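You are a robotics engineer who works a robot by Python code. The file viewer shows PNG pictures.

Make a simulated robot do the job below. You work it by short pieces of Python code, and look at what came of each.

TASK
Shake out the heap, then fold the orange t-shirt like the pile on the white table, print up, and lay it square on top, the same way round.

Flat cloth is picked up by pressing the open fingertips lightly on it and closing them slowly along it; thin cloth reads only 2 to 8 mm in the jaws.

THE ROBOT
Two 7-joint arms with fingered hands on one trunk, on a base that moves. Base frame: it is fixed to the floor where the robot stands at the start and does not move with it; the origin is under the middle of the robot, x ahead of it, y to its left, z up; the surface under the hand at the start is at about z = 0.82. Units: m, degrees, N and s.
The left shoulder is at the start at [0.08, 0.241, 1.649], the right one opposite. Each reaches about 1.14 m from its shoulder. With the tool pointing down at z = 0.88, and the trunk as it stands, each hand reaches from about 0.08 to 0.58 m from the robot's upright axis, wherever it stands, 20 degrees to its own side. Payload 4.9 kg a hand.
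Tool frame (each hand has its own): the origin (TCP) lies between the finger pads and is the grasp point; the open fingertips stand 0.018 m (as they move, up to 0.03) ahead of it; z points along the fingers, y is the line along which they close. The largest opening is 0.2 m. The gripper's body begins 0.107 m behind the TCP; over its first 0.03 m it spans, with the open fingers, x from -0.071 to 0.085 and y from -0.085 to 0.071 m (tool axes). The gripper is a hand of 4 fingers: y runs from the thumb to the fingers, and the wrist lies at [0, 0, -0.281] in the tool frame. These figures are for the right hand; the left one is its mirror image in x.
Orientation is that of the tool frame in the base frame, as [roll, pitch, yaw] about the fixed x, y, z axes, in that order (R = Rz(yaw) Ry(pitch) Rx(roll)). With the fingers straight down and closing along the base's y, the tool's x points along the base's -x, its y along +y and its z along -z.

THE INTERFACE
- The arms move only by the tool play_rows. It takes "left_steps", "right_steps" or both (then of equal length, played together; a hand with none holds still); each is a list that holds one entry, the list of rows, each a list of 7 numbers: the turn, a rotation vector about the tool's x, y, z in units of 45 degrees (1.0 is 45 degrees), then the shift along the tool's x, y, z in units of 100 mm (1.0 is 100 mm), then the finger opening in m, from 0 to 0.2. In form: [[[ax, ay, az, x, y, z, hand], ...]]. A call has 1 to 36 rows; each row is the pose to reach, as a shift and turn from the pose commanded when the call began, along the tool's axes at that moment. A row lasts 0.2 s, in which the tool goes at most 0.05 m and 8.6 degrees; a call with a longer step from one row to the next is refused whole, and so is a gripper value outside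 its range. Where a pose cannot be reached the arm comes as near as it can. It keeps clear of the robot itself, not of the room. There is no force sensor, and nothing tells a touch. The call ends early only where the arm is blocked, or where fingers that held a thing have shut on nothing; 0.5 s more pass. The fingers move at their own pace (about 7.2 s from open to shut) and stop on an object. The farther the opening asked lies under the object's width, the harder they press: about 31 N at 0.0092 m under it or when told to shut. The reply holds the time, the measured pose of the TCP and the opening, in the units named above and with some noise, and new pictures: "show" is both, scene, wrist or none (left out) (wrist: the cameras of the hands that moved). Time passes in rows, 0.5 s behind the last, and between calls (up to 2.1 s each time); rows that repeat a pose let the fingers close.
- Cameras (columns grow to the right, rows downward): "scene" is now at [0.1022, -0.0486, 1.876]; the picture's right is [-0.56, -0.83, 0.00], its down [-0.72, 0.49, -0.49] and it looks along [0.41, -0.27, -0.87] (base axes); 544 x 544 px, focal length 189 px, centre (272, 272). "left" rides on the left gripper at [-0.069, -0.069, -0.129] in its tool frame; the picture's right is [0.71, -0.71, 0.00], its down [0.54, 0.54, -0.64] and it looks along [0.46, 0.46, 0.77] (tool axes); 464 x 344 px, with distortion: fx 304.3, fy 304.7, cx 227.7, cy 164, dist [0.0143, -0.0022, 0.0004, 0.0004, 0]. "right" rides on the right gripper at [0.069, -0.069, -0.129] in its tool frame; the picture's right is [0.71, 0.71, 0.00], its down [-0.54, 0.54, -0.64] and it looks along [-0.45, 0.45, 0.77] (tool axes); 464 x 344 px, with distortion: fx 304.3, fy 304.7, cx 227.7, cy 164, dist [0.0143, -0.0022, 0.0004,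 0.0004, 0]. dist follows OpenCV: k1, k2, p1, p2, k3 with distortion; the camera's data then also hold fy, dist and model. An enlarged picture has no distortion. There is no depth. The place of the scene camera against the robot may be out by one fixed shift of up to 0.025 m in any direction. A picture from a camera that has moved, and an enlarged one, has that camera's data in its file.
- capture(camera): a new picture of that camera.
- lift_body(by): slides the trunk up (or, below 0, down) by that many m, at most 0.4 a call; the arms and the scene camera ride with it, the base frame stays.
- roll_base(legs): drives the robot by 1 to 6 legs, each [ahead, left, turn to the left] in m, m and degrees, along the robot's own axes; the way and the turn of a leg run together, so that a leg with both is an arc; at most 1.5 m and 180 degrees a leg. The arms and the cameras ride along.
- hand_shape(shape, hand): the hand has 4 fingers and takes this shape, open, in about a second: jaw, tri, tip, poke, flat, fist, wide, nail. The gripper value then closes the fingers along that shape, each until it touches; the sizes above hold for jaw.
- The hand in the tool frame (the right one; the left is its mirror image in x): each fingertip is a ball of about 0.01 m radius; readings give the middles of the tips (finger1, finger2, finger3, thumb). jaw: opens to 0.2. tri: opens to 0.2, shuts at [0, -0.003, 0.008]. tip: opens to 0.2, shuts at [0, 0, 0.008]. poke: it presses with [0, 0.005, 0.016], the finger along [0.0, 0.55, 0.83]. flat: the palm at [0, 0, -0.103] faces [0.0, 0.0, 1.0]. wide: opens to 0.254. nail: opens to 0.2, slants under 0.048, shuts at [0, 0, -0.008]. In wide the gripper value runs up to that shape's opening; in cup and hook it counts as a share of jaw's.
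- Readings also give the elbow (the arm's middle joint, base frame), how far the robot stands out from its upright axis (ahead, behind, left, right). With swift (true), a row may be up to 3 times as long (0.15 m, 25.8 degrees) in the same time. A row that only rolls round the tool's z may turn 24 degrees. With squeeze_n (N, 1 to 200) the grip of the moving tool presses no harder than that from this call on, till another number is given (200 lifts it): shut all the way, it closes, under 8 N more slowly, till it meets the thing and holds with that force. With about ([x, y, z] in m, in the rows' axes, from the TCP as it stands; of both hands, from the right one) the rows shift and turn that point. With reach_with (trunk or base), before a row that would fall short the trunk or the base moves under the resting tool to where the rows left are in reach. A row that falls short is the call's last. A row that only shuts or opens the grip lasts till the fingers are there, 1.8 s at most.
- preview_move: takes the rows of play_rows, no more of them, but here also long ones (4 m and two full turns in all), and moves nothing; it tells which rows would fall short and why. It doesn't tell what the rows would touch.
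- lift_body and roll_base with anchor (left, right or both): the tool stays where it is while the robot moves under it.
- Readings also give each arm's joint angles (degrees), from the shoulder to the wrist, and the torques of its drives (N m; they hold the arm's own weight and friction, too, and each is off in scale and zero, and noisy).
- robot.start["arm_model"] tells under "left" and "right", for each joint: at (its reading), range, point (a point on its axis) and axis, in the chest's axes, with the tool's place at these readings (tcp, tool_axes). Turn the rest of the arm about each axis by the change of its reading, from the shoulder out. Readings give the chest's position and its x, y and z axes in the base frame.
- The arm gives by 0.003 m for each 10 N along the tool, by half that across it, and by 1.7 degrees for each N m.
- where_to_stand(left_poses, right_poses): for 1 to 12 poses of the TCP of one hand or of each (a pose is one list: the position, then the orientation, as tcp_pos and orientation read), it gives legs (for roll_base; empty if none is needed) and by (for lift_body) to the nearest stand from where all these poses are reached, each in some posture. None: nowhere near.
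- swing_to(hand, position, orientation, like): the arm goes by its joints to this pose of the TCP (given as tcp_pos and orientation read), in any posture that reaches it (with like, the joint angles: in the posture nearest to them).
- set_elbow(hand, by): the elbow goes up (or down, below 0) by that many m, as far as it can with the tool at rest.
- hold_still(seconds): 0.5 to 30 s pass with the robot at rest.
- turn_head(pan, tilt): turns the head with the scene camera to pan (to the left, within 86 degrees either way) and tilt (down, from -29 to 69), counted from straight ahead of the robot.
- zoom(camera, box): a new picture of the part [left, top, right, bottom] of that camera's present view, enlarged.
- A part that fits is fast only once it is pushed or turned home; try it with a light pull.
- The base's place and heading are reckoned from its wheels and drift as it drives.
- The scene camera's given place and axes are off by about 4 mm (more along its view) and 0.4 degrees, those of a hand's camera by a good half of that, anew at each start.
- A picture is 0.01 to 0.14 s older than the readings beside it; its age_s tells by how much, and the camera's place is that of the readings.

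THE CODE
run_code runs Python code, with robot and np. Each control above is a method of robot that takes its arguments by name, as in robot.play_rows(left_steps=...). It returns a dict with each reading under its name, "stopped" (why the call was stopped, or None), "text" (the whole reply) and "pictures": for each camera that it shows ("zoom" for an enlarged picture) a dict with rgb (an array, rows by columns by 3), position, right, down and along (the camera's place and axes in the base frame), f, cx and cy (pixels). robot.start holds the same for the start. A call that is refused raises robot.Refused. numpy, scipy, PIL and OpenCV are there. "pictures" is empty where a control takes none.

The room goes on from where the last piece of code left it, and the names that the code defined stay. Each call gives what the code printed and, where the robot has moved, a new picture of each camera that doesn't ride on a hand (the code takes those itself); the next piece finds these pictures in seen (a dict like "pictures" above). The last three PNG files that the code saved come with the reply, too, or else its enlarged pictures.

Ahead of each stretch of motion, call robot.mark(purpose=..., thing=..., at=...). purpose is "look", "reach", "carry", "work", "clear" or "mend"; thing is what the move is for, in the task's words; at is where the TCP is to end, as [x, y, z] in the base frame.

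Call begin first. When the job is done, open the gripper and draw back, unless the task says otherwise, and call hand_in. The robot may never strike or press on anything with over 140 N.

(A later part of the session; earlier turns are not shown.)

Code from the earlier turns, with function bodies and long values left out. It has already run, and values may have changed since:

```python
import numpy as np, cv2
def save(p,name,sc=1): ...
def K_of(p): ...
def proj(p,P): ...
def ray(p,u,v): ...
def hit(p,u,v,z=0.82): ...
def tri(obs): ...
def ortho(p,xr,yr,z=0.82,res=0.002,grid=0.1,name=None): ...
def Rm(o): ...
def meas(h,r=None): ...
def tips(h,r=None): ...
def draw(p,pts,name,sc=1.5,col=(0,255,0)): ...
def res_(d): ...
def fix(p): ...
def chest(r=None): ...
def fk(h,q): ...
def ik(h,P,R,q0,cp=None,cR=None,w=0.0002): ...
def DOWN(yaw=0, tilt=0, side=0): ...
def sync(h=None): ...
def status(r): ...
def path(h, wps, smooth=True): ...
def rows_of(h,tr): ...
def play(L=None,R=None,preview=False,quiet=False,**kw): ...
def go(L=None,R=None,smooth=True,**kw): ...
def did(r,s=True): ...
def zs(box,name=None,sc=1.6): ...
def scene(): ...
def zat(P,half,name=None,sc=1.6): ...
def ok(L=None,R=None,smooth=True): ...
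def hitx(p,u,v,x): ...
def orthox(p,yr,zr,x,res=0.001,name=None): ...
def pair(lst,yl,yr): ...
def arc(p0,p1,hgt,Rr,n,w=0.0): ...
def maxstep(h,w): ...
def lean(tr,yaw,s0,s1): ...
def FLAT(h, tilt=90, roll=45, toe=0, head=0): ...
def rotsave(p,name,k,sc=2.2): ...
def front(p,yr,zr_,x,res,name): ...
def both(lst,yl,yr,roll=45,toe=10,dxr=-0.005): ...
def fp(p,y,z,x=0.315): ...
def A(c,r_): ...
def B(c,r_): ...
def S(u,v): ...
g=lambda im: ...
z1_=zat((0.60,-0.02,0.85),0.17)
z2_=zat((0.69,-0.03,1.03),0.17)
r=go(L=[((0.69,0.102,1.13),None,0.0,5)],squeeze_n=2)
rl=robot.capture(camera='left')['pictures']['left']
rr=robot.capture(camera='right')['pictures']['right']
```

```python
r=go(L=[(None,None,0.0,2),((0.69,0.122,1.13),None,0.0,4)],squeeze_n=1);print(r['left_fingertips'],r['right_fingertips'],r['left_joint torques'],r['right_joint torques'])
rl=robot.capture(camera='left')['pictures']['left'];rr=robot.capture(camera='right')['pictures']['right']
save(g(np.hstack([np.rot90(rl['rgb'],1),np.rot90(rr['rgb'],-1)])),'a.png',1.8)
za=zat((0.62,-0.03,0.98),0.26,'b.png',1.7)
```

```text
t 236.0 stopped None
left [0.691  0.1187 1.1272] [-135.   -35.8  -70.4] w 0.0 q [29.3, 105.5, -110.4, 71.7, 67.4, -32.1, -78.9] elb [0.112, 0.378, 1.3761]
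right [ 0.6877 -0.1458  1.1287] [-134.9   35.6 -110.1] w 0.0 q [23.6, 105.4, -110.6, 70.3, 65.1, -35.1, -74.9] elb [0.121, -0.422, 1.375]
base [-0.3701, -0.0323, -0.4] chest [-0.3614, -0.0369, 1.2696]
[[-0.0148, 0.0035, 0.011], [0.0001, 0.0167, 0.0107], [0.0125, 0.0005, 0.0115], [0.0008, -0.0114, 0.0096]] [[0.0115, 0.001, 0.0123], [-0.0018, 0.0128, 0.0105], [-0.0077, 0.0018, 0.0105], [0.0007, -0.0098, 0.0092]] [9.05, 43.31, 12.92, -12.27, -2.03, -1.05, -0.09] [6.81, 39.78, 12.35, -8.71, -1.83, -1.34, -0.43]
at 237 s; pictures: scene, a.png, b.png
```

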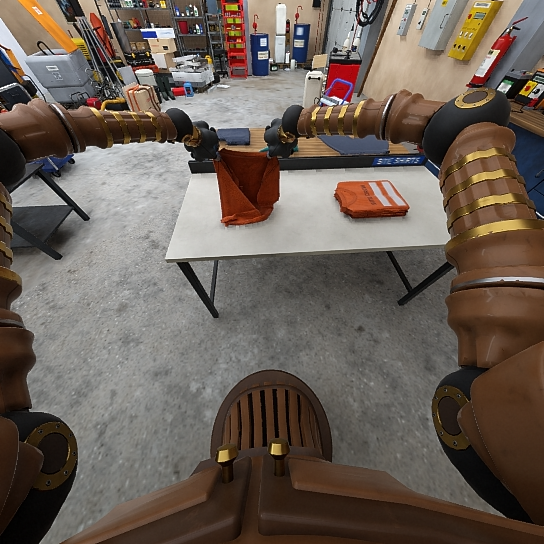

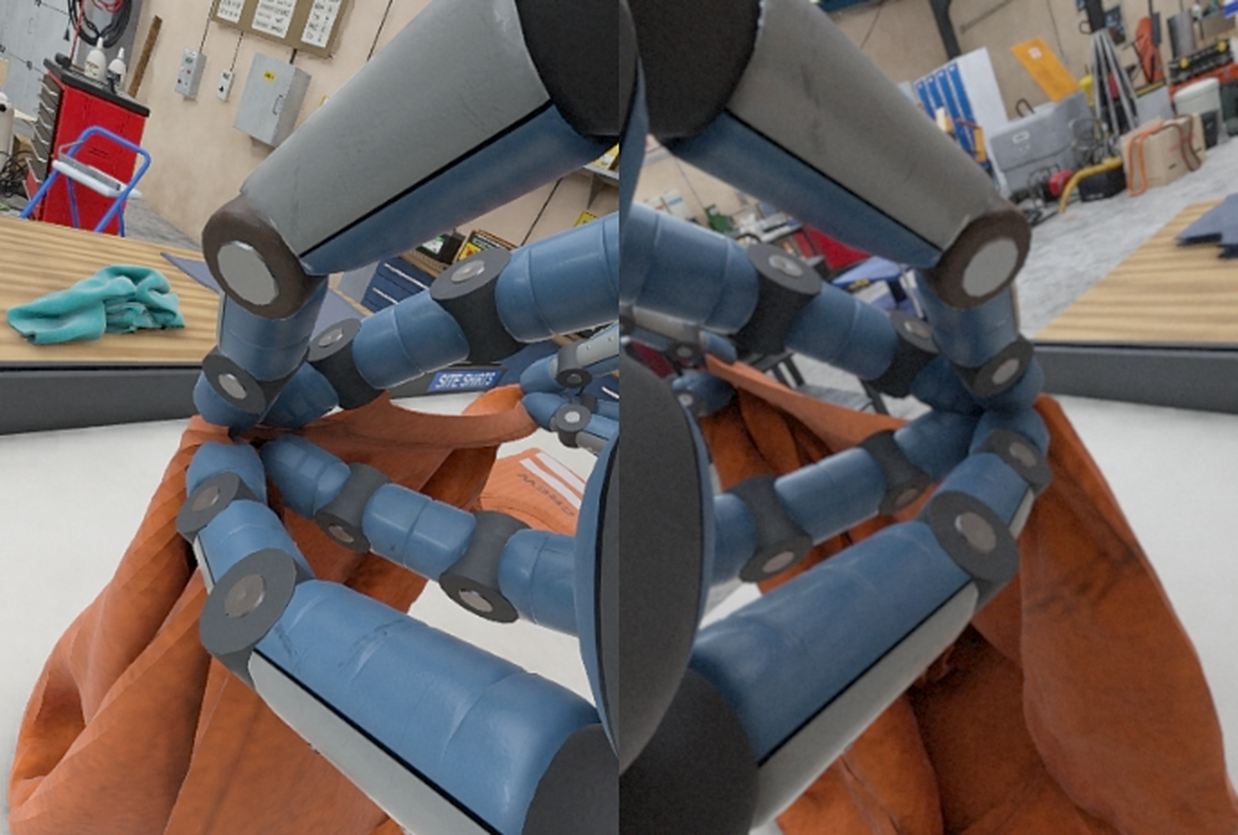

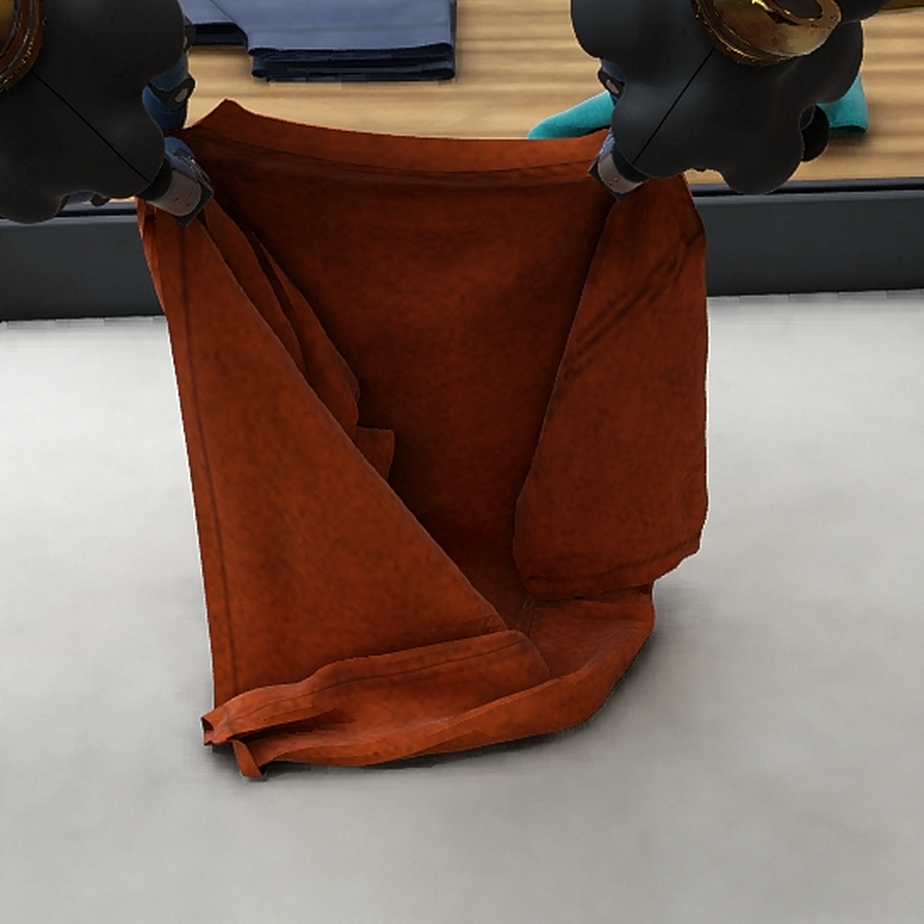

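```python
r=go(L=[(None,None,0.008,2)],squeeze_n=200);print(r['left_fingertips'],r['right_fingertips'],r['left_joint torques'],r['right_joint torques'])
rl=robot.capture(camera='left')['pictures']['left'];rr=robot.capture(camera='right')['pictures']['right']
save(g(np.hstack([np.rot90(rl['rgb'],1),np.rot90(rr['rgb'],-1)])),'a.png',1.8)
za=zat((0.62,-0.01,0.98),0.28,'b.png',1.7)
```

```text
t 238.6 stopped None
left [0.6906 0.1219 1.1288] [-134.8  -35.5  -70.2] w 0.0088 q [29.4, 105.7, -110.4, 71.9, 67.1, -32.5, -78.5] elb [0.112, 0.379, 1.377]
right [ 0.6879 -0.1493  1.1285] [-134.8   35.2 -110.1] w 0.0 q [23.7, 105.5, -110.7, 70.3, 65.1, -35.2, -75.1] elb [0.12, -0.422, 1.375]
base [-0.3701, -0.0323, -0.4] chest [-0.3615, -0.037, 1.2696]
[[-0.0155, -0.0003, 0.0086], [-0.0007, 0.0135, 0.0092], [0.0138, 0.0001, 0.0078], [-0.0002, -0.0137, 0.0079]] [[0.0115, 0.001, 0.0123], [-0.0018, 0.0128, 0.0105], [-0.0082, 0.001, 0.0104], [0.0007, -0.0098, 0.0092]] [1.21, 41.15, 16.0, -8.31, -1.29, 0.7, -0.26] [-0.15, 39.9, 15.56, -5.4, -1.23, 0.62, -0.3]
at 239 s; pictures: scene, a.png, b.png
```

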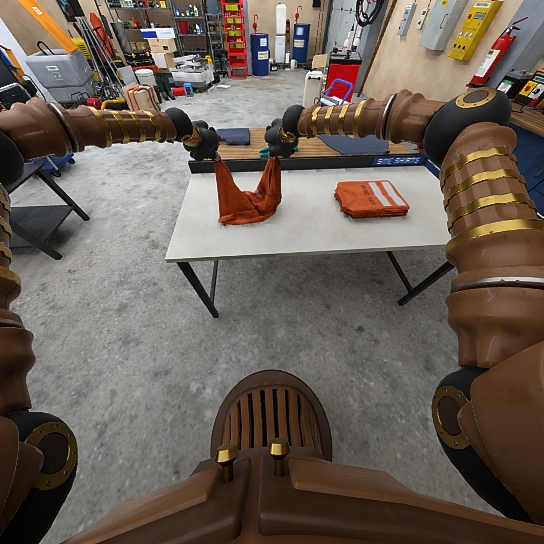

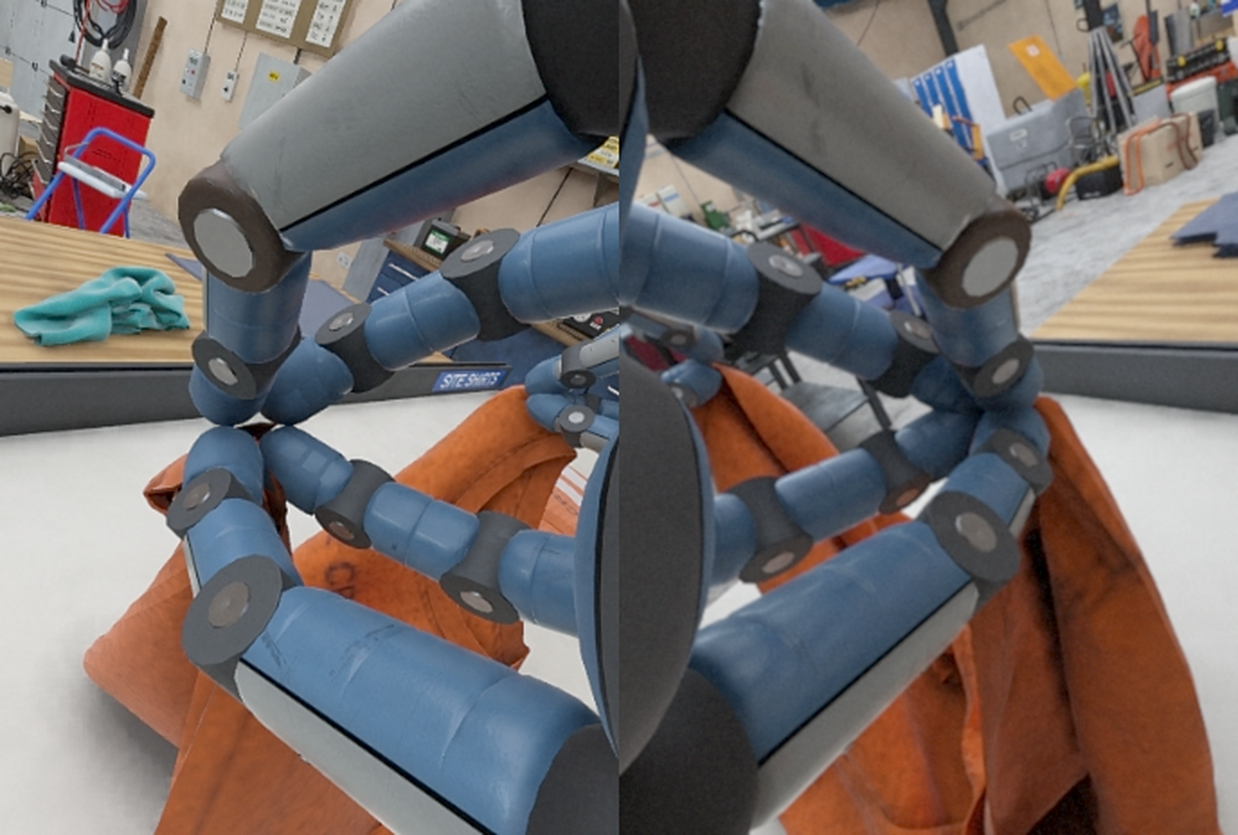

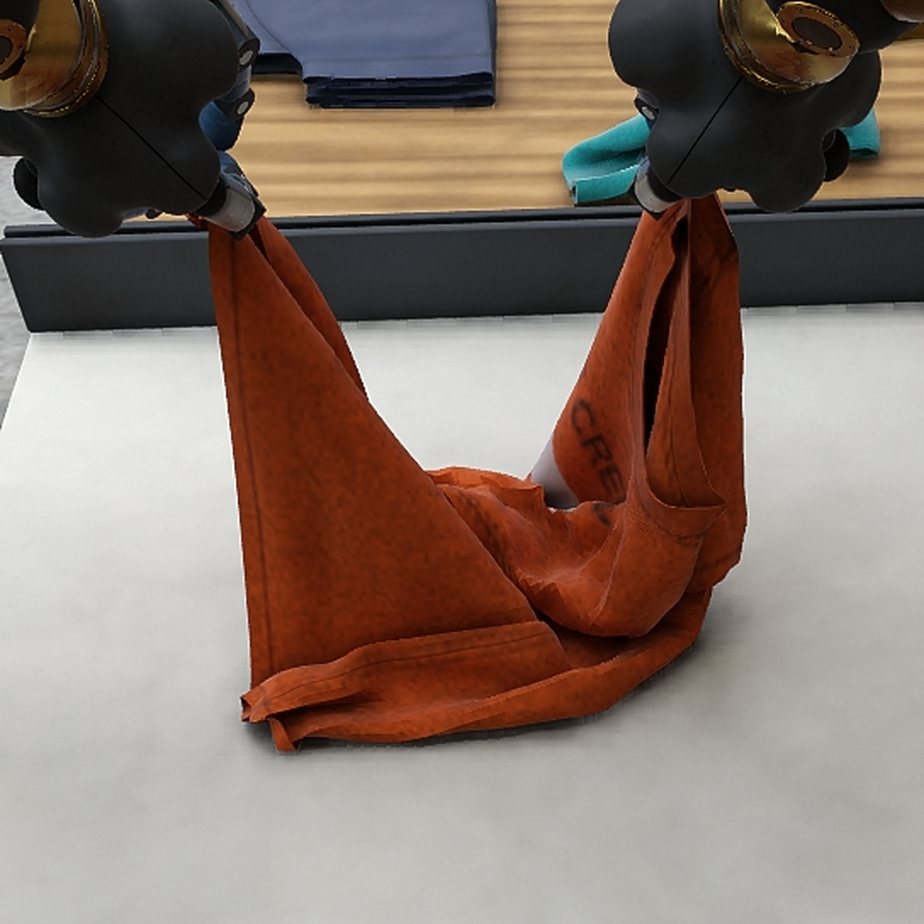

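```python
robot.mark(purpose='mend',thing='spread the orange t-shirt again',at=[0.68,-0.27,0.90])
Rw=[((0.69,-0.27,0.90),FLAT('right',45,45,10),None,8),(None,None,0.045,2),((0.60,-0.28,0.98),FLAT('right',35,30,5),None,4),((0.30,-0.12,0.95),DOWN(-40,0),None,12)]
Lw=[(None,None,0.0,2),((0.74,0.24,1.06),FLAT('left',45,45,10),None,8)]
print(maxstep('left',Lw),maxstep('right',Rw))
if ok(Lw,Rw):
    r=go(Lw,Rw)
    r=did(robot.roll_base(legs=[[0.34,0,0]],anchor='left'))
    za=zat((0.66,0.0,0.88),0.34,'a.png',1.7)
    print(r['left_fingertips'])
```

```text
0.03143011502901808 0.05584035912805386
every row is in reach
left fingertips at the last pose, as now bent (base frame): [[0.742, 0.25, 1.044], [0.739, 0.229, 1.044], [0.752, 0.227, 1.059], [0.755, 0.247, 1.059]]
right fingertips at the last pose, as now bent (base frame): [[0.293, -0.111, 0.937], [0.31, -0.111, 0.939], [0.307, -0.124, 0.938], [0.294, -0.126, 0.94]]
Traceback (most recent call last):
  File "code70", line 6, in <module>
    r=go(Lw,Rw)
  File "code7", line 62, in go
    return play(None if L is None else path('left',L,smooth),None if R is None else path('right',R,smooth),**kw)
  File "code7", line 52, in play
    r=robot.play_rows(**{h+'_steps':[rows_of(h,t[i:i+36])] for h,t in tr.items()},**kw);ST['last']=r
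Refused: row 1 steps farther than a row can; nothing moved
at 239 s; pictures: scene
```

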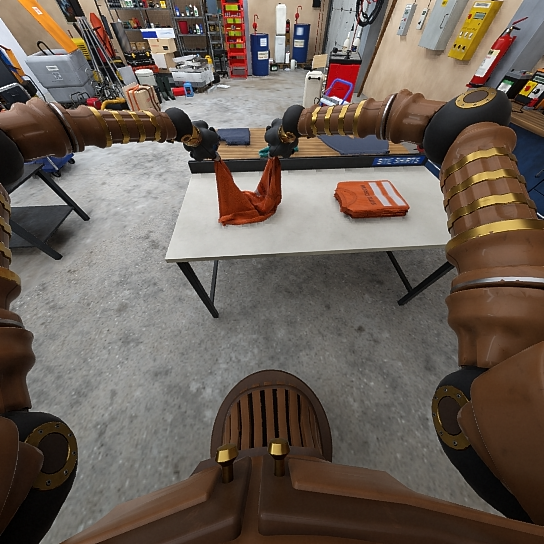

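```python
Rw=[((0.69,-0.27,0.90),FLAT('right',45,45,10),None,11),(None,None,0.045,2),((0.60,-0.28,0.98),FLAT('right',35,30,5),None,5),((0.22,-0.10,0.95),DOWN(-40,0),None,13)]
Lw=[(None,None,0.0,2),((0.74,0.24,1.06),FLAT('left',45,45,10),None,9)]
print(maxstep('left',Lw),maxstep('right',Rw))
if ok(Lw,Rw):
    r=go(Lw,Rw)
    r=did(robot.roll_base(legs=[[0.34,0,0]],anchor='left'))
    za=zat((0.66,0.0,0.88),0.34,'a.png',1.7)
    print(r['left_fingertips'])
```

```text
0.028316822389726985 0.04462442978233577
every row is in reach
left fingertips at the last pose, as now bent (base frame): [[0.741, 0.249, 1.045], [0.738, 0.229, 1.045], [0.752, 0.227, 1.059], [0.755, 0.247, 1.059]]
right fingertips at the last pose, as now bent (base frame): [[0.213, -0.091, 0.937], [0.23, -0.09, 0.939], [0.227, -0.103, 0.938], [0.215, -0.106, 0.94]]
t 247.7 stopped None
left [0.741  0.2394 1.0575] [-144.9  -30.   -64.8] w 0.0099 q [25.8, 94.2, -102.6, 43.6, 94.3, -39.8, -124.0] elb [0.134, 0.357, 1.294]
right [ 0.2203 -0.0987  0.9494] [-1.799e+02  1.000e-01  1.398e+02] w 0.046 q [30.2, 107.3, -108.2, 114.2, 98.9, -66.8, 29.1] elb [0.098, -0.465, 1.39]
base [-0.3701, -0.0323, -0.4] chest [-0.3622, -0.0366, 1.2696]
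t 255.1 stopped None
left [0.7373 0.2343 1.0589] [-144.9  -30.   -65.3] w 0.0099 q [63.5, 110.9, -105.5, 121.7, 53.0, -41.0, -61.5] elb [0.28, 0.554, 1.419]
right [ 0.5557 -0.106   0.9495] [-1.799e+02  1.000e-01  1.394e+02] w 0.046 q [30.2, 107.2, -108.3, 114.0, 99.0, -66.8, 28.9] elb [0.432, -0.472, 1.389]
base [-0.0333, -0.0404, -1.2] chest [-0.028, -0.0396, 1.2693]
[[-0.012, 0.0005, 0.0078], [-0.001, 0.0131, 0.0073], [0.0103, 0.0, 0.0082], [-0.0001, -0.0134, 0.0077]]
at 255 s; pictures: scene, a.png
```

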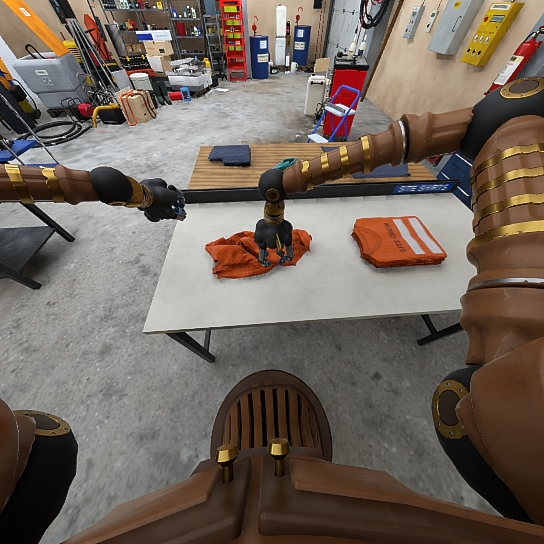

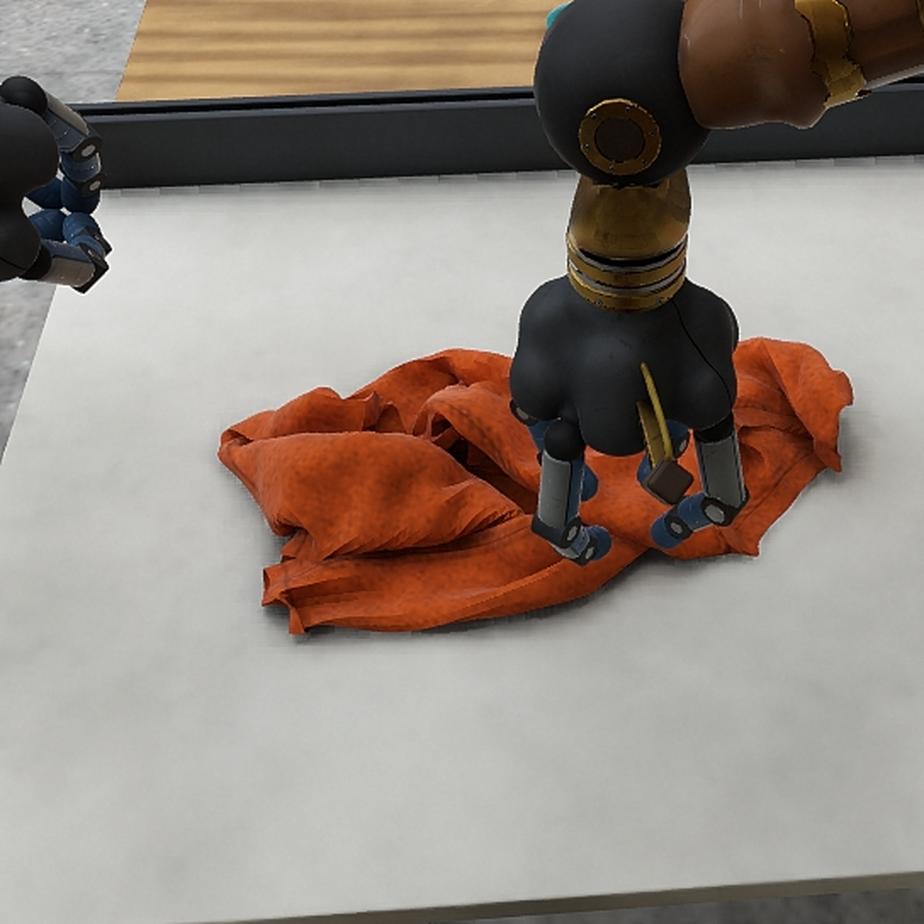

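```python
z1_=zat((0.70,0.10,0.84),0.14);save(g(z1_['rgb']),'a.png',1.9)
rl=robot.capture(camera='left')['pictures']['left'];rr=robot.capture(camera='right')['pictures']['right']
save(g(np.hstack([np.rot90(rl['rgb'],1),np.pad(rr['rgb'],((60,60),(0,0),(0,0)))])),'b.png',1.7)
ortho(za,(0.45,0.95),(-0.35,0.30),z=0.835,res=0.0006,grid=0.05,name='c.png');
```

```text
at 258 s; pictures: a.png, b.png, c.png
```

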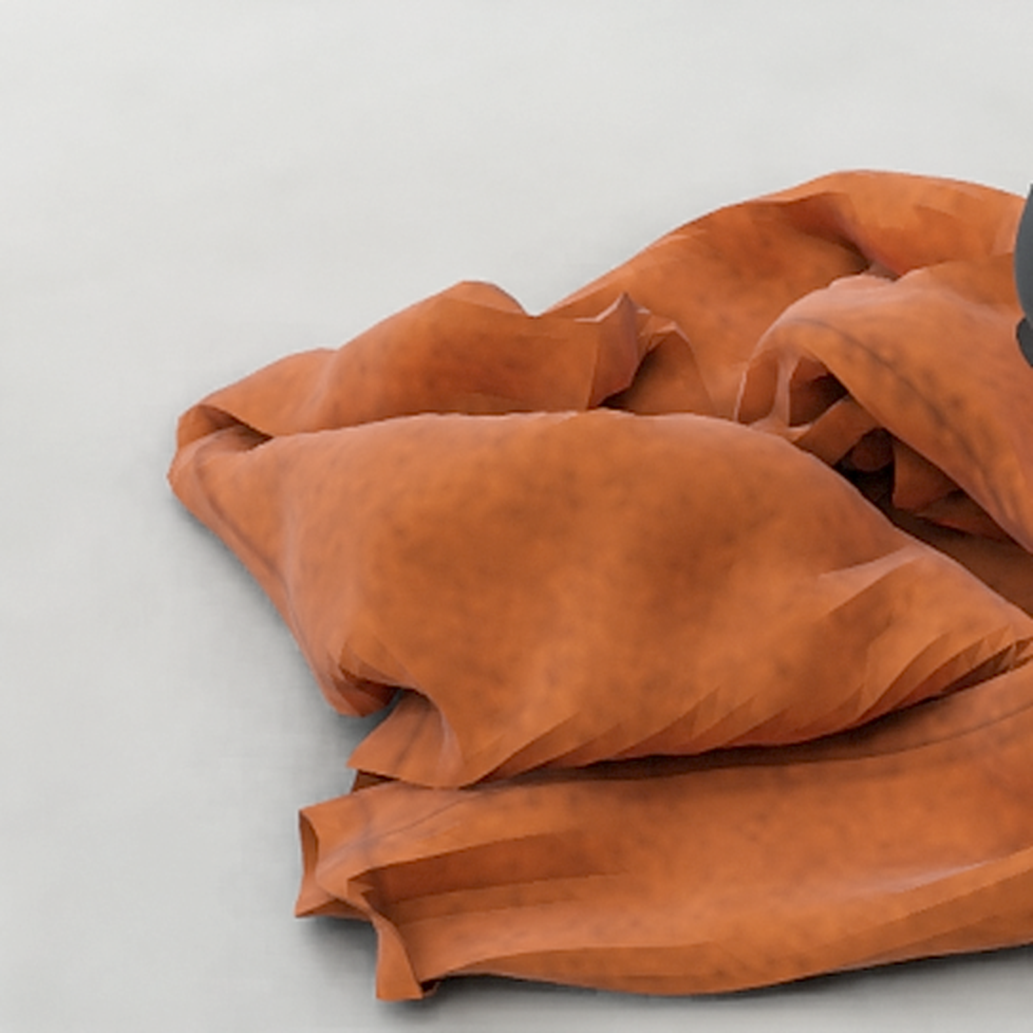

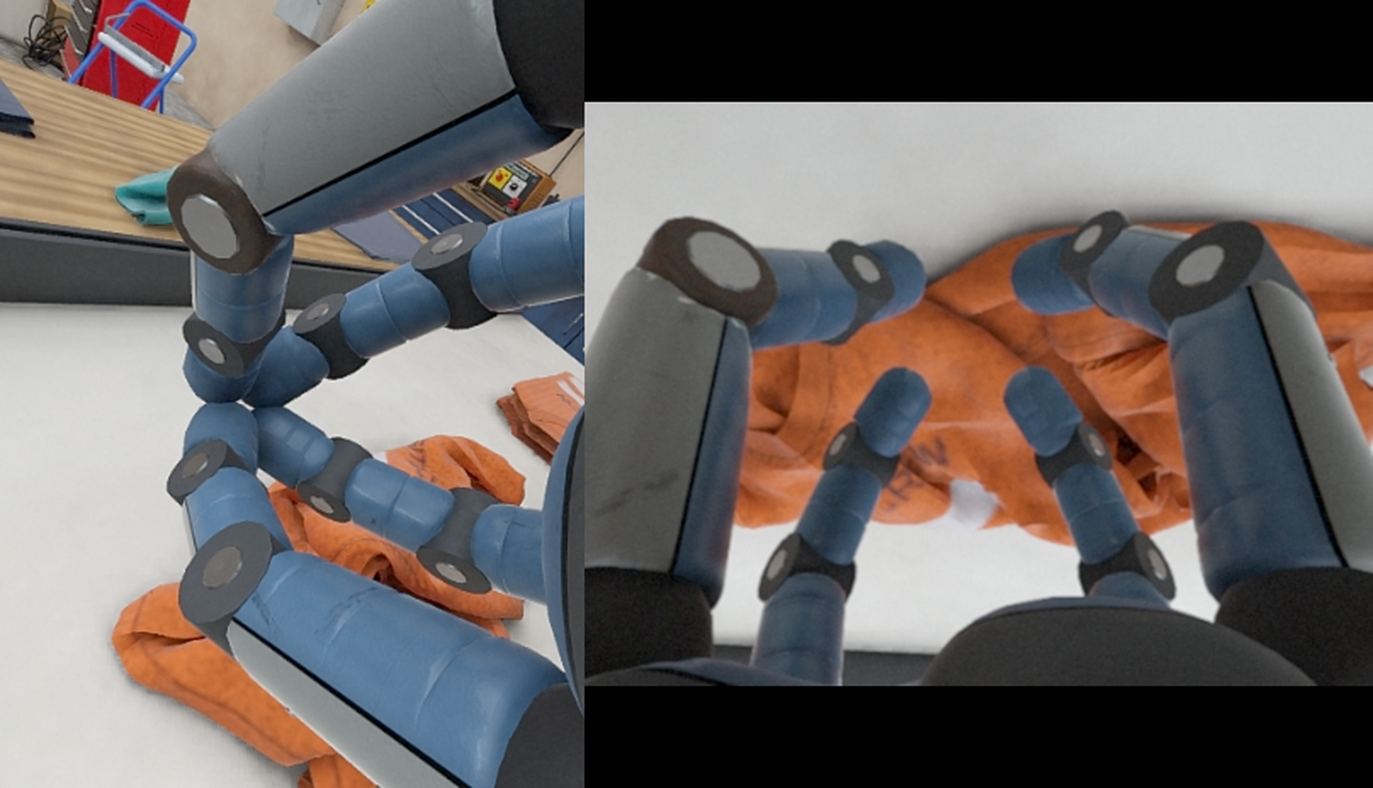

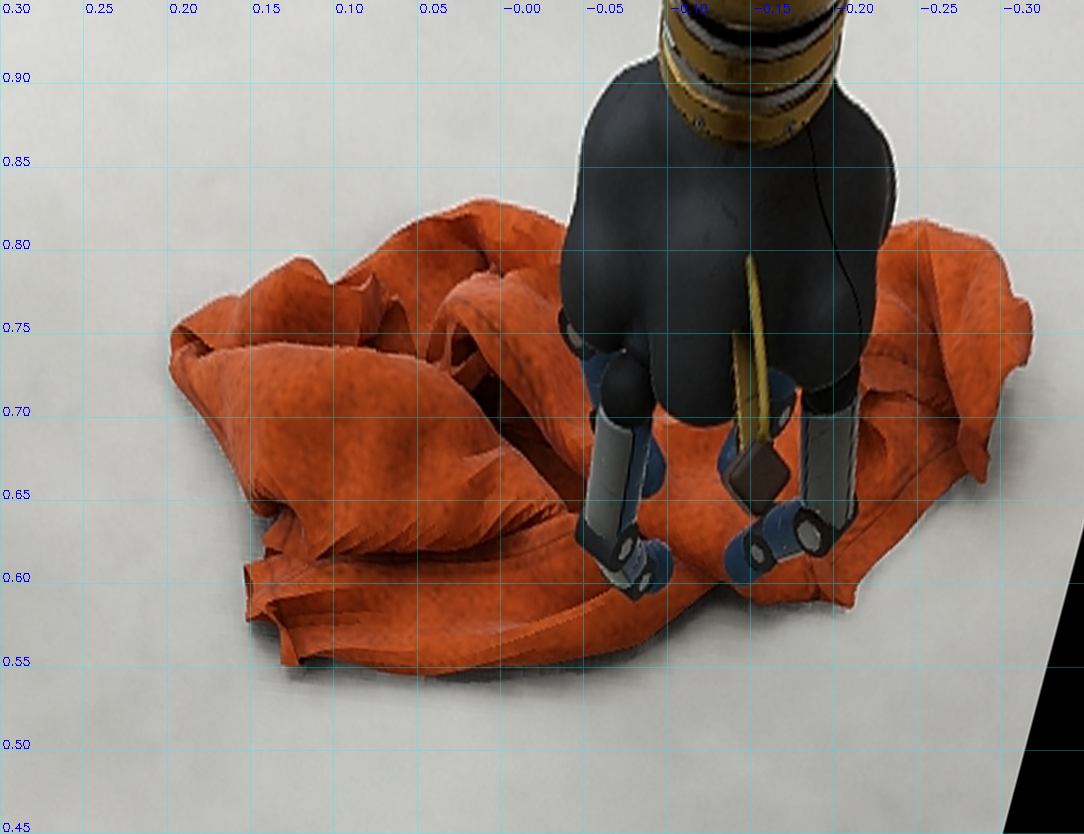

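```python
robot.mark(purpose='mend',thing='right hem corner of the orange t-shirt',at=[0.595,0.135,0.915])
r=did(robot.lift_body(by=0.13))
Rw=[((0.595,0.135,0.915),DOWN(-60),0.04,11)]
Lw=[((0.78,0.27,1.0),DOWN(180,5),0.04,11)]
print(maxstep('left',Lw),maxstep('right',Rw))
if ok(Lw,Rw):
    r=go(Lw,Rw,squeeze_n=200)
    rl=robot.capture(camera='left')['pictures']['left'];rr=robot.capture(camera='right')['pictures']['right']
    save(g(rr['rgb']),'a.png',2);save(g(rl['rgb']),'b.png',2)
    z2_=zat((0.68,0.10,0.84),0.15);save(g(z2_['rgb']),'c.png',1.6)
```

```text
t 259.8 stopped None
left [0.7378 0.2351 1.1879] [-145.   -30.   -65.2] w 0.0099 q [63.6, 111.0, -105.5, 121.8, 53.1, -41.0, -61.6] elb [0.279, 0.555, 1.549]
right [ 0.5568 -0.1056  1.0785] [-1.799e+02  1.000e-01  1.394e+02] w 0.046 q [30.1, 107.3, -108.4, 114.0, 99.0, -66.7, 28.9] elb [0.432, -0.472, 1.519]
base [-0.0333, -0.0404, -1.2] chest [-0.0268, -0.0392, 1.3988]
0.01779248146533292 0.026672152500468907
every row is in reach
left fingertips at the last pose, as now bent (base frame): [[0.77, 0.268, 0.992], [0.781, 0.256, 0.993], [0.792, 0.269, 0.993], [0.782, 0.282, 0.993]]
right fingertips at the last pose, as now bent (base frame): [[0.577, 0.163, 0.908], [0.622, 0.15, 0.908], [0.61, 0.106, 0.908], [0.566, 0.118, 0.908]]
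t 263.5 stopped None
left [0.7818 0.2692 1.0002] [179.9  -4.9   0.2] w 0.0419 q [42.8, 92.8, -108.9, 79.9, 92.9, -67.8, -52.1] elb [0.409, 0.468, 1.409]
right [0.5945 0.134  0.9162] [1.8e+02 1.0e-01 1.2e+02] w 0.0399 q [-2.9, 89.3, -115.9, 79.7, 93.8, -64.3, 51.1] elb [0.488, -0.23, 1.377]
base [-0.0333, -0.0404, -1.2] chest [-0.0257, -0.0381, 1.3998]
at 263 s; pictures: scene, a.png, b.png, c.png
```

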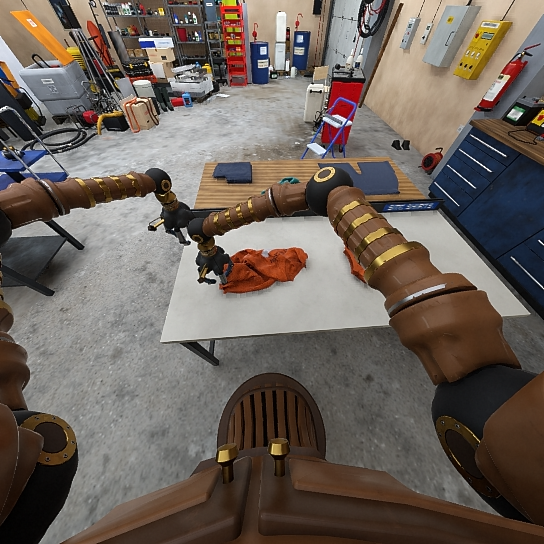

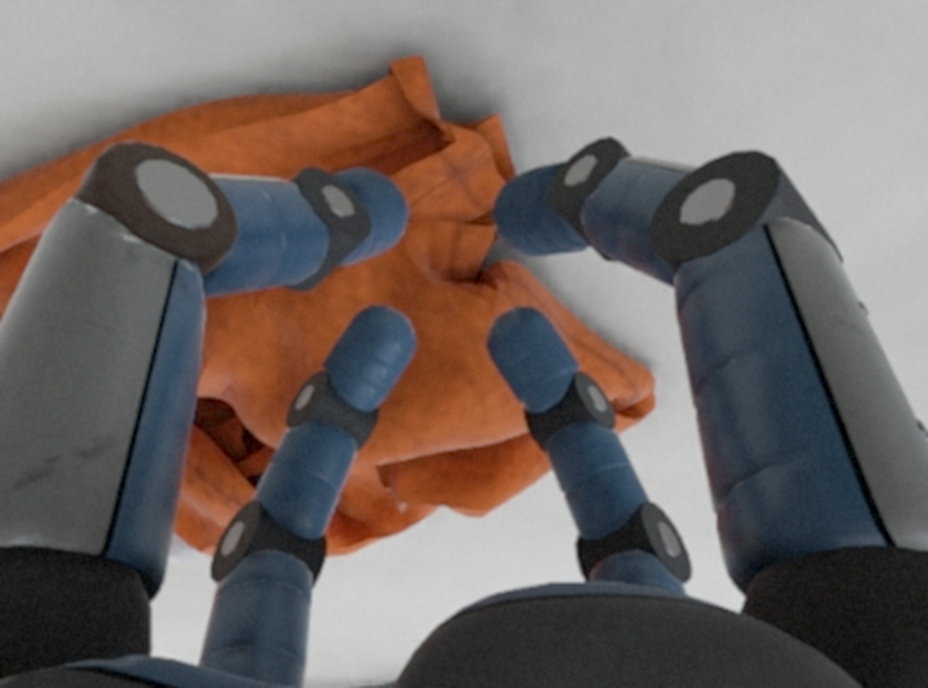

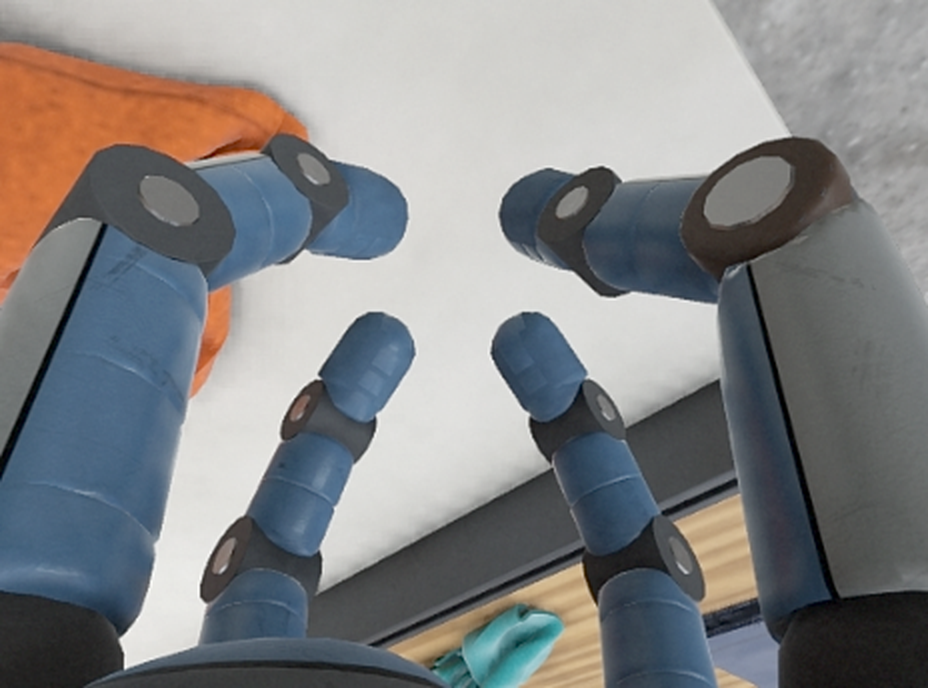

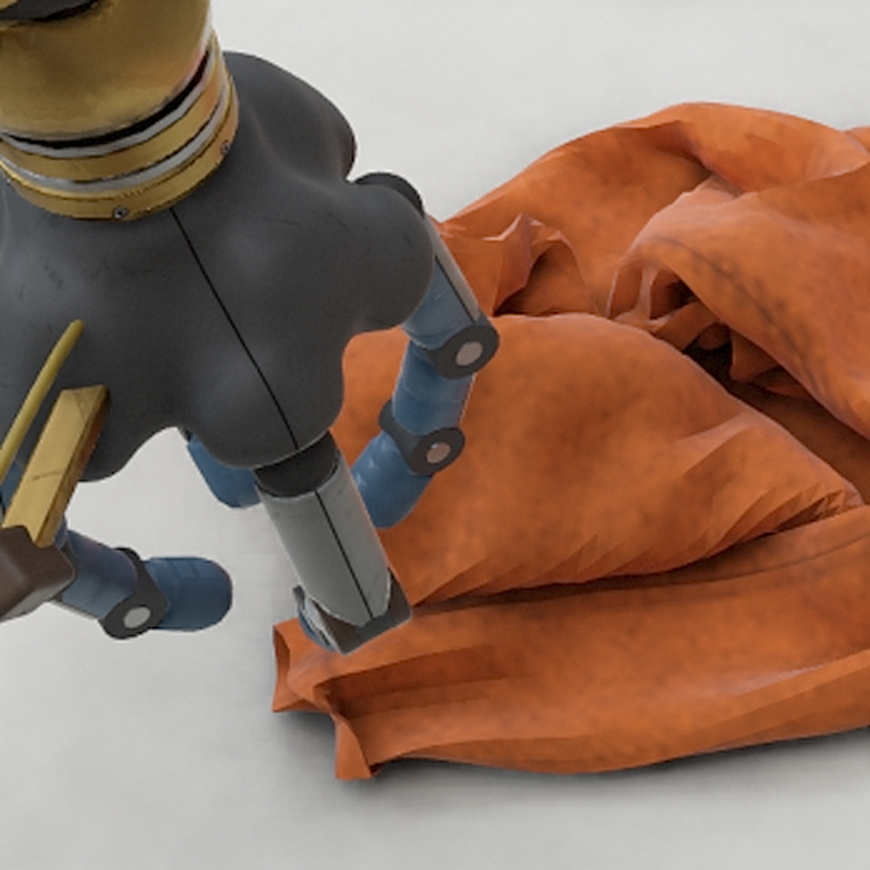

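```python
zr=robot.zoom(camera='right',box=[180,15,290,135])['pictures']['zoom'];save(g(zr['rgb']),'a.png',2)
print(tri([(z2_,273/1.6,712/1.6),(rr,499/2,115/2)]))
print(tri([(z2_,275/1.6,626/1.6),(rr,512/2,175/2)]))
print(tri([(z2_,338/1.6,779/1.6),(rr,422/2,57/2)]))
print(tri([(z2_,330/1.6,714/1.6),(rr,443/2,122/2)]))
print(tri([(z2_,522/1.6,215/1.6),(z1_,625/1.9,293/1.9),(rr,403/2,503/2)]))
```

```text
(array([0.58192883, 0.15346513, 0.82989333]), [np.float64(0.0010028941829533428), np.float64(0.0010028941829533747)])
(array([0.60226719, 0.1522107 , 0.84376563]), [np.float64(0.0024593339759331908), np.float64(0.002459333975933438)])
(array([0.55713897, 0.13226839, 0.82621137]), [np.float64(0.0010151633338325648), np.float64(0.0010151633338326244)])
(array([0.57738556, 0.13410336, 0.83382307]), [np.float64(0.0013459280912193295), np.float64(0.0013459280912191953)])
(array([0.74581259, 0.06769775, 0.87178985]), [np.float64(0.0008057655190153083), np.float64(0.0015457279030930417), np.float64(0.002226988809353055)])
at 263 s; pictures: a.png
```

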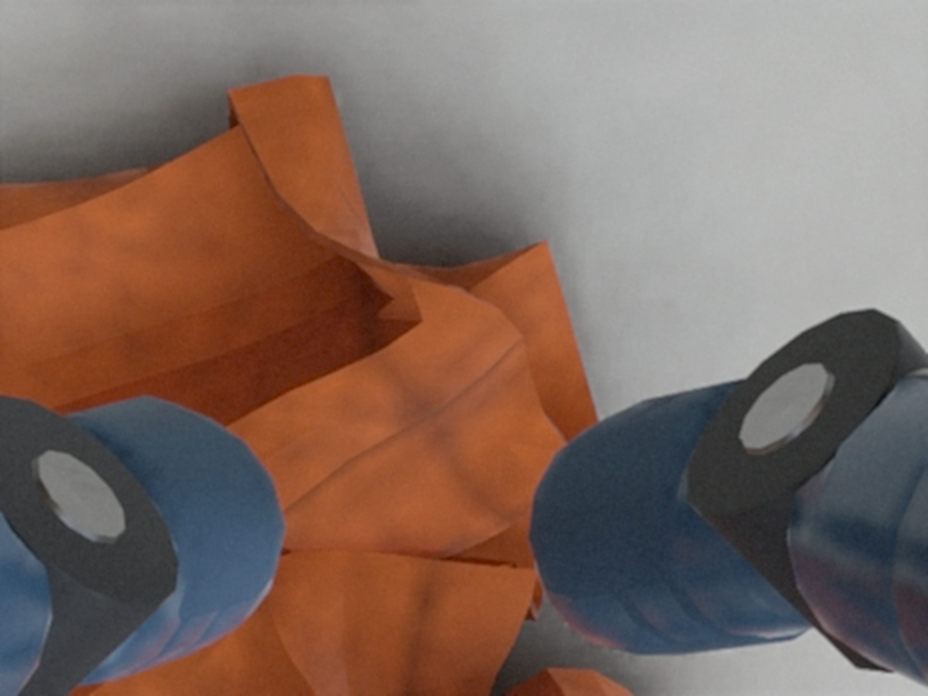

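```python
robot.mark(purpose='mend',thing='right hem corner of the orange t-shirt',at=[0.590,0.139,0.849])
r=go(R=[((0.590,0.139,0.849),None,None,5),(None,None,0.0,4)]);print(r['right_fingertips'])
robot.mark(purpose='mend',thing='left hem corner of the orange t-shirt',at=[0.75,0.08,0.94])
Rw=[((0.58,0.125,0.90),DOWN(-50),None,3),((0.53,-0.04,0.94),DOWN(-10),None,7)]
Lw=[(None,None,None,2),((0.748,0.08,0.94),DOWN(180),0.04,8)]
if ok(Lw,Rw):
    r=go(Lw,Rw);print(r['right_fingertips'])
    rl=robot.capture(camera='left')['pictures']['left'];rr=robot.capture(camera='right')['pictures']['right']
    save(g(rr['rgb']),'a.png',1.6);save(g(rl['rgb']),'b.png',2)
    z2_=zat((0.66,0.03,0.86),0.22);save(g(z2_['rgb']),'c.png',1.8)
```

```text
t 267.4 stopped None
left [0.7816 0.2693 1.0004] [-180.    -5.     0.2] w 0.0419 q [42.9, 92.9, -108.9, 80.0, 93.0, -67.8, -52.1] elb [0.409, 0.469, 1.408]
right [0.5891 0.1383 0.8504] [1.8e+02 1.0e-01 1.2e+02] w 0.0 q [-5.3, 84.2, -118.5, 75.0, 91.3, -61.0, 50.6] elb [0.481, -0.213, 1.334]
base [-0.0333, -0.0404, -1.2] chest [-0.0259, -0.0379, 1.3988]
[[0.006, 0.0003, 0.0117], [-0.001, 0.0103, 0.0105], [-0.0115, 0.0021, 0.0089], [0.0001, -0.011, 0.0098]]
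every row is in reach
left fingertips at the last pose, as now bent (base frame): [[0.719, 0.079, 0.932], [0.749, 0.049, 0.932], [0.779, 0.079, 0.932], [0.749, 0.109, 0.932]]
right fingertips at the last pose, as now bent (base frame): [[0.522, -0.04, 0.929], [0.532, -0.031, 0.931], [0.541, -0.041, 0.931], [0.527, -0.052, 0.932]]
t 270.6 stopped None
left [0.7498 0.0785 0.9406] [-179.8   -0.3   -0.2] w 0.0419 q [26.4, 88.0, -110.7, 77.4, 92.0, -69.1, -38.1] elb [0.47, 0.356, 1.37]
right [ 0.5293 -0.0412  0.9404] [1.799e+02 1.000e-01 1.698e+02] w 0.0 q [18.3, 97.2, -119.9, 109.5, 86.4, -59.4, 9.6] elb [0.475, -0.396, 1.436]
base [-0.0333, -0.0404, -1.2] chest [-0.0258, -0.0403, 1.4001]
[[0.006, 0.0003, 0.0117], [-0.001, 0.0103, 0.0105], [-0.0115, 0.0021, 0.0089], [0.0008, -0.0101, 0.0096]]
at 271 s; pictures: scene, a.png, b.png, c.png
```

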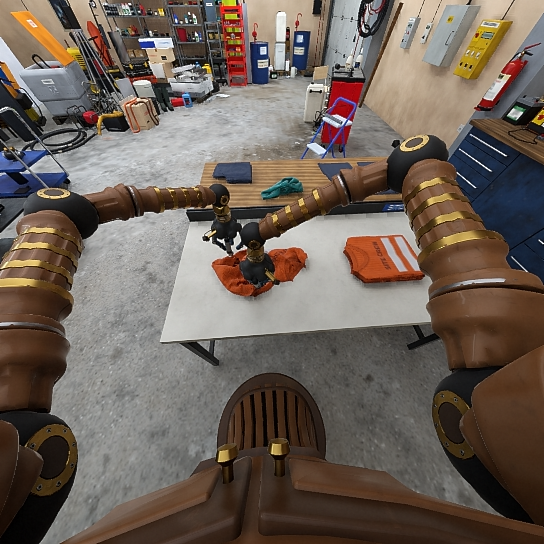

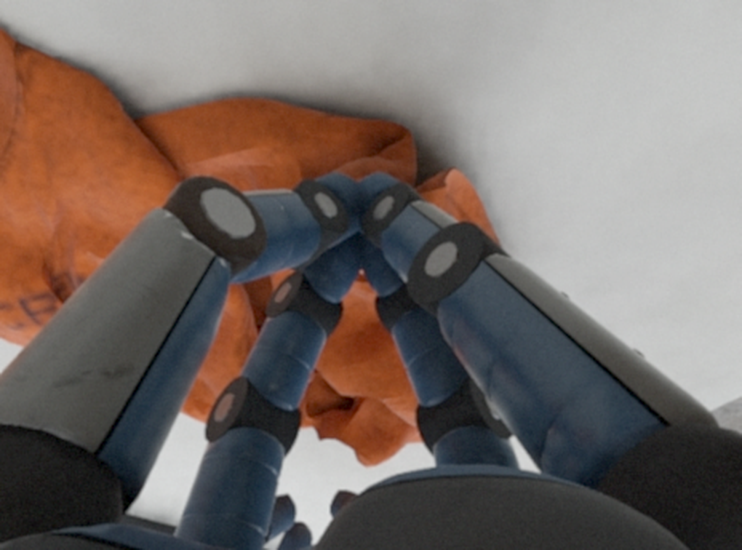

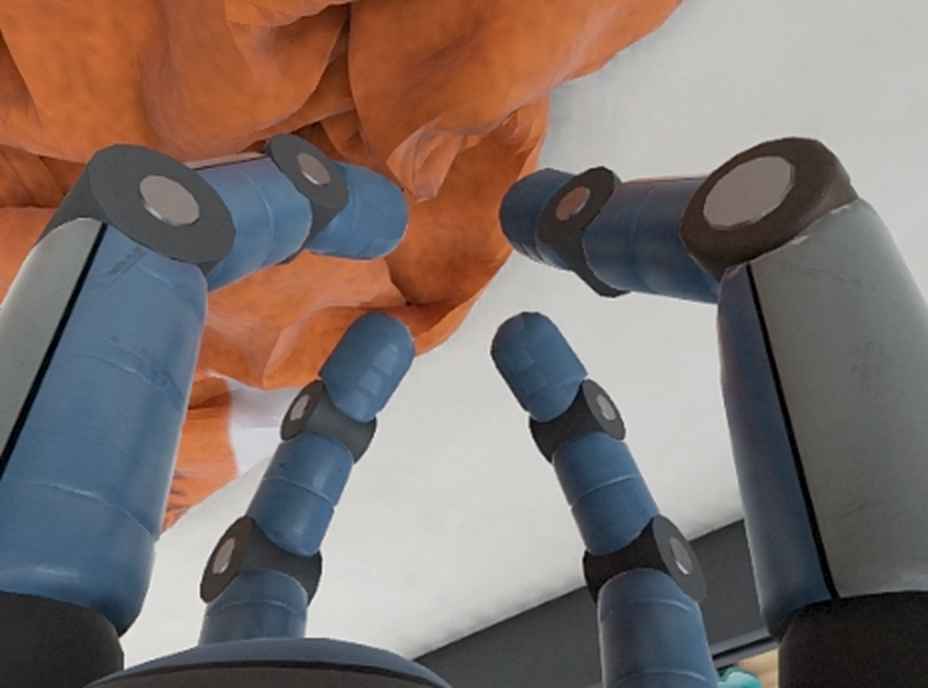

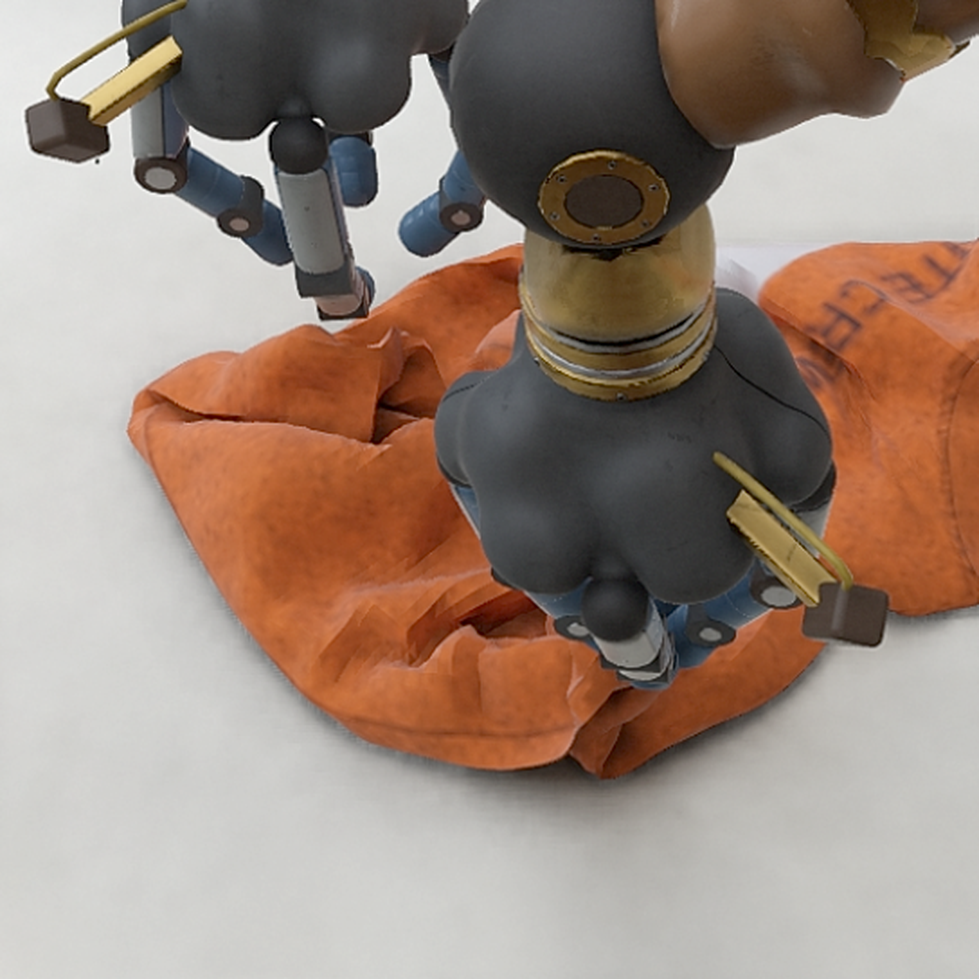

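```python
zl=robot.zoom(camera='left',box=[165,10,305,130])['pictures']['zoom'];save(g(zl['rgb']),'a.png',2)
z3_=zat((0.745,0.085,0.86),0.06);save(g(z3_['rgb']),'b.png',1.6)
print(tri([(z2_,393/1.8,330/1.8),(rl,390/2,160/2)]))
print(tri([(z2_,395/1.8,328/1.8),(rl,420/2,200/2)]))
print(tri([(z2_,300/1.8,324/1.8),(rl,545/2,95/2)]))
```

```text
(array([0.72948814, 0.06976168, 0.88491201]), [np.float64(0.004337610015201991), np.float64(0.0043376100152019564)])
(array([0.74468966, 0.0669769 , 0.87540707]), [np.float64(0.0017204164607951195), np.float64(0.0017204164607953535)])
(array([0.75474662, 0.11633123, 0.86628149]), [np.float64(0.0034831832005243223), np.float64(0.0034831832005241515)])
at 271 s; pictures: a.png, b.png
```

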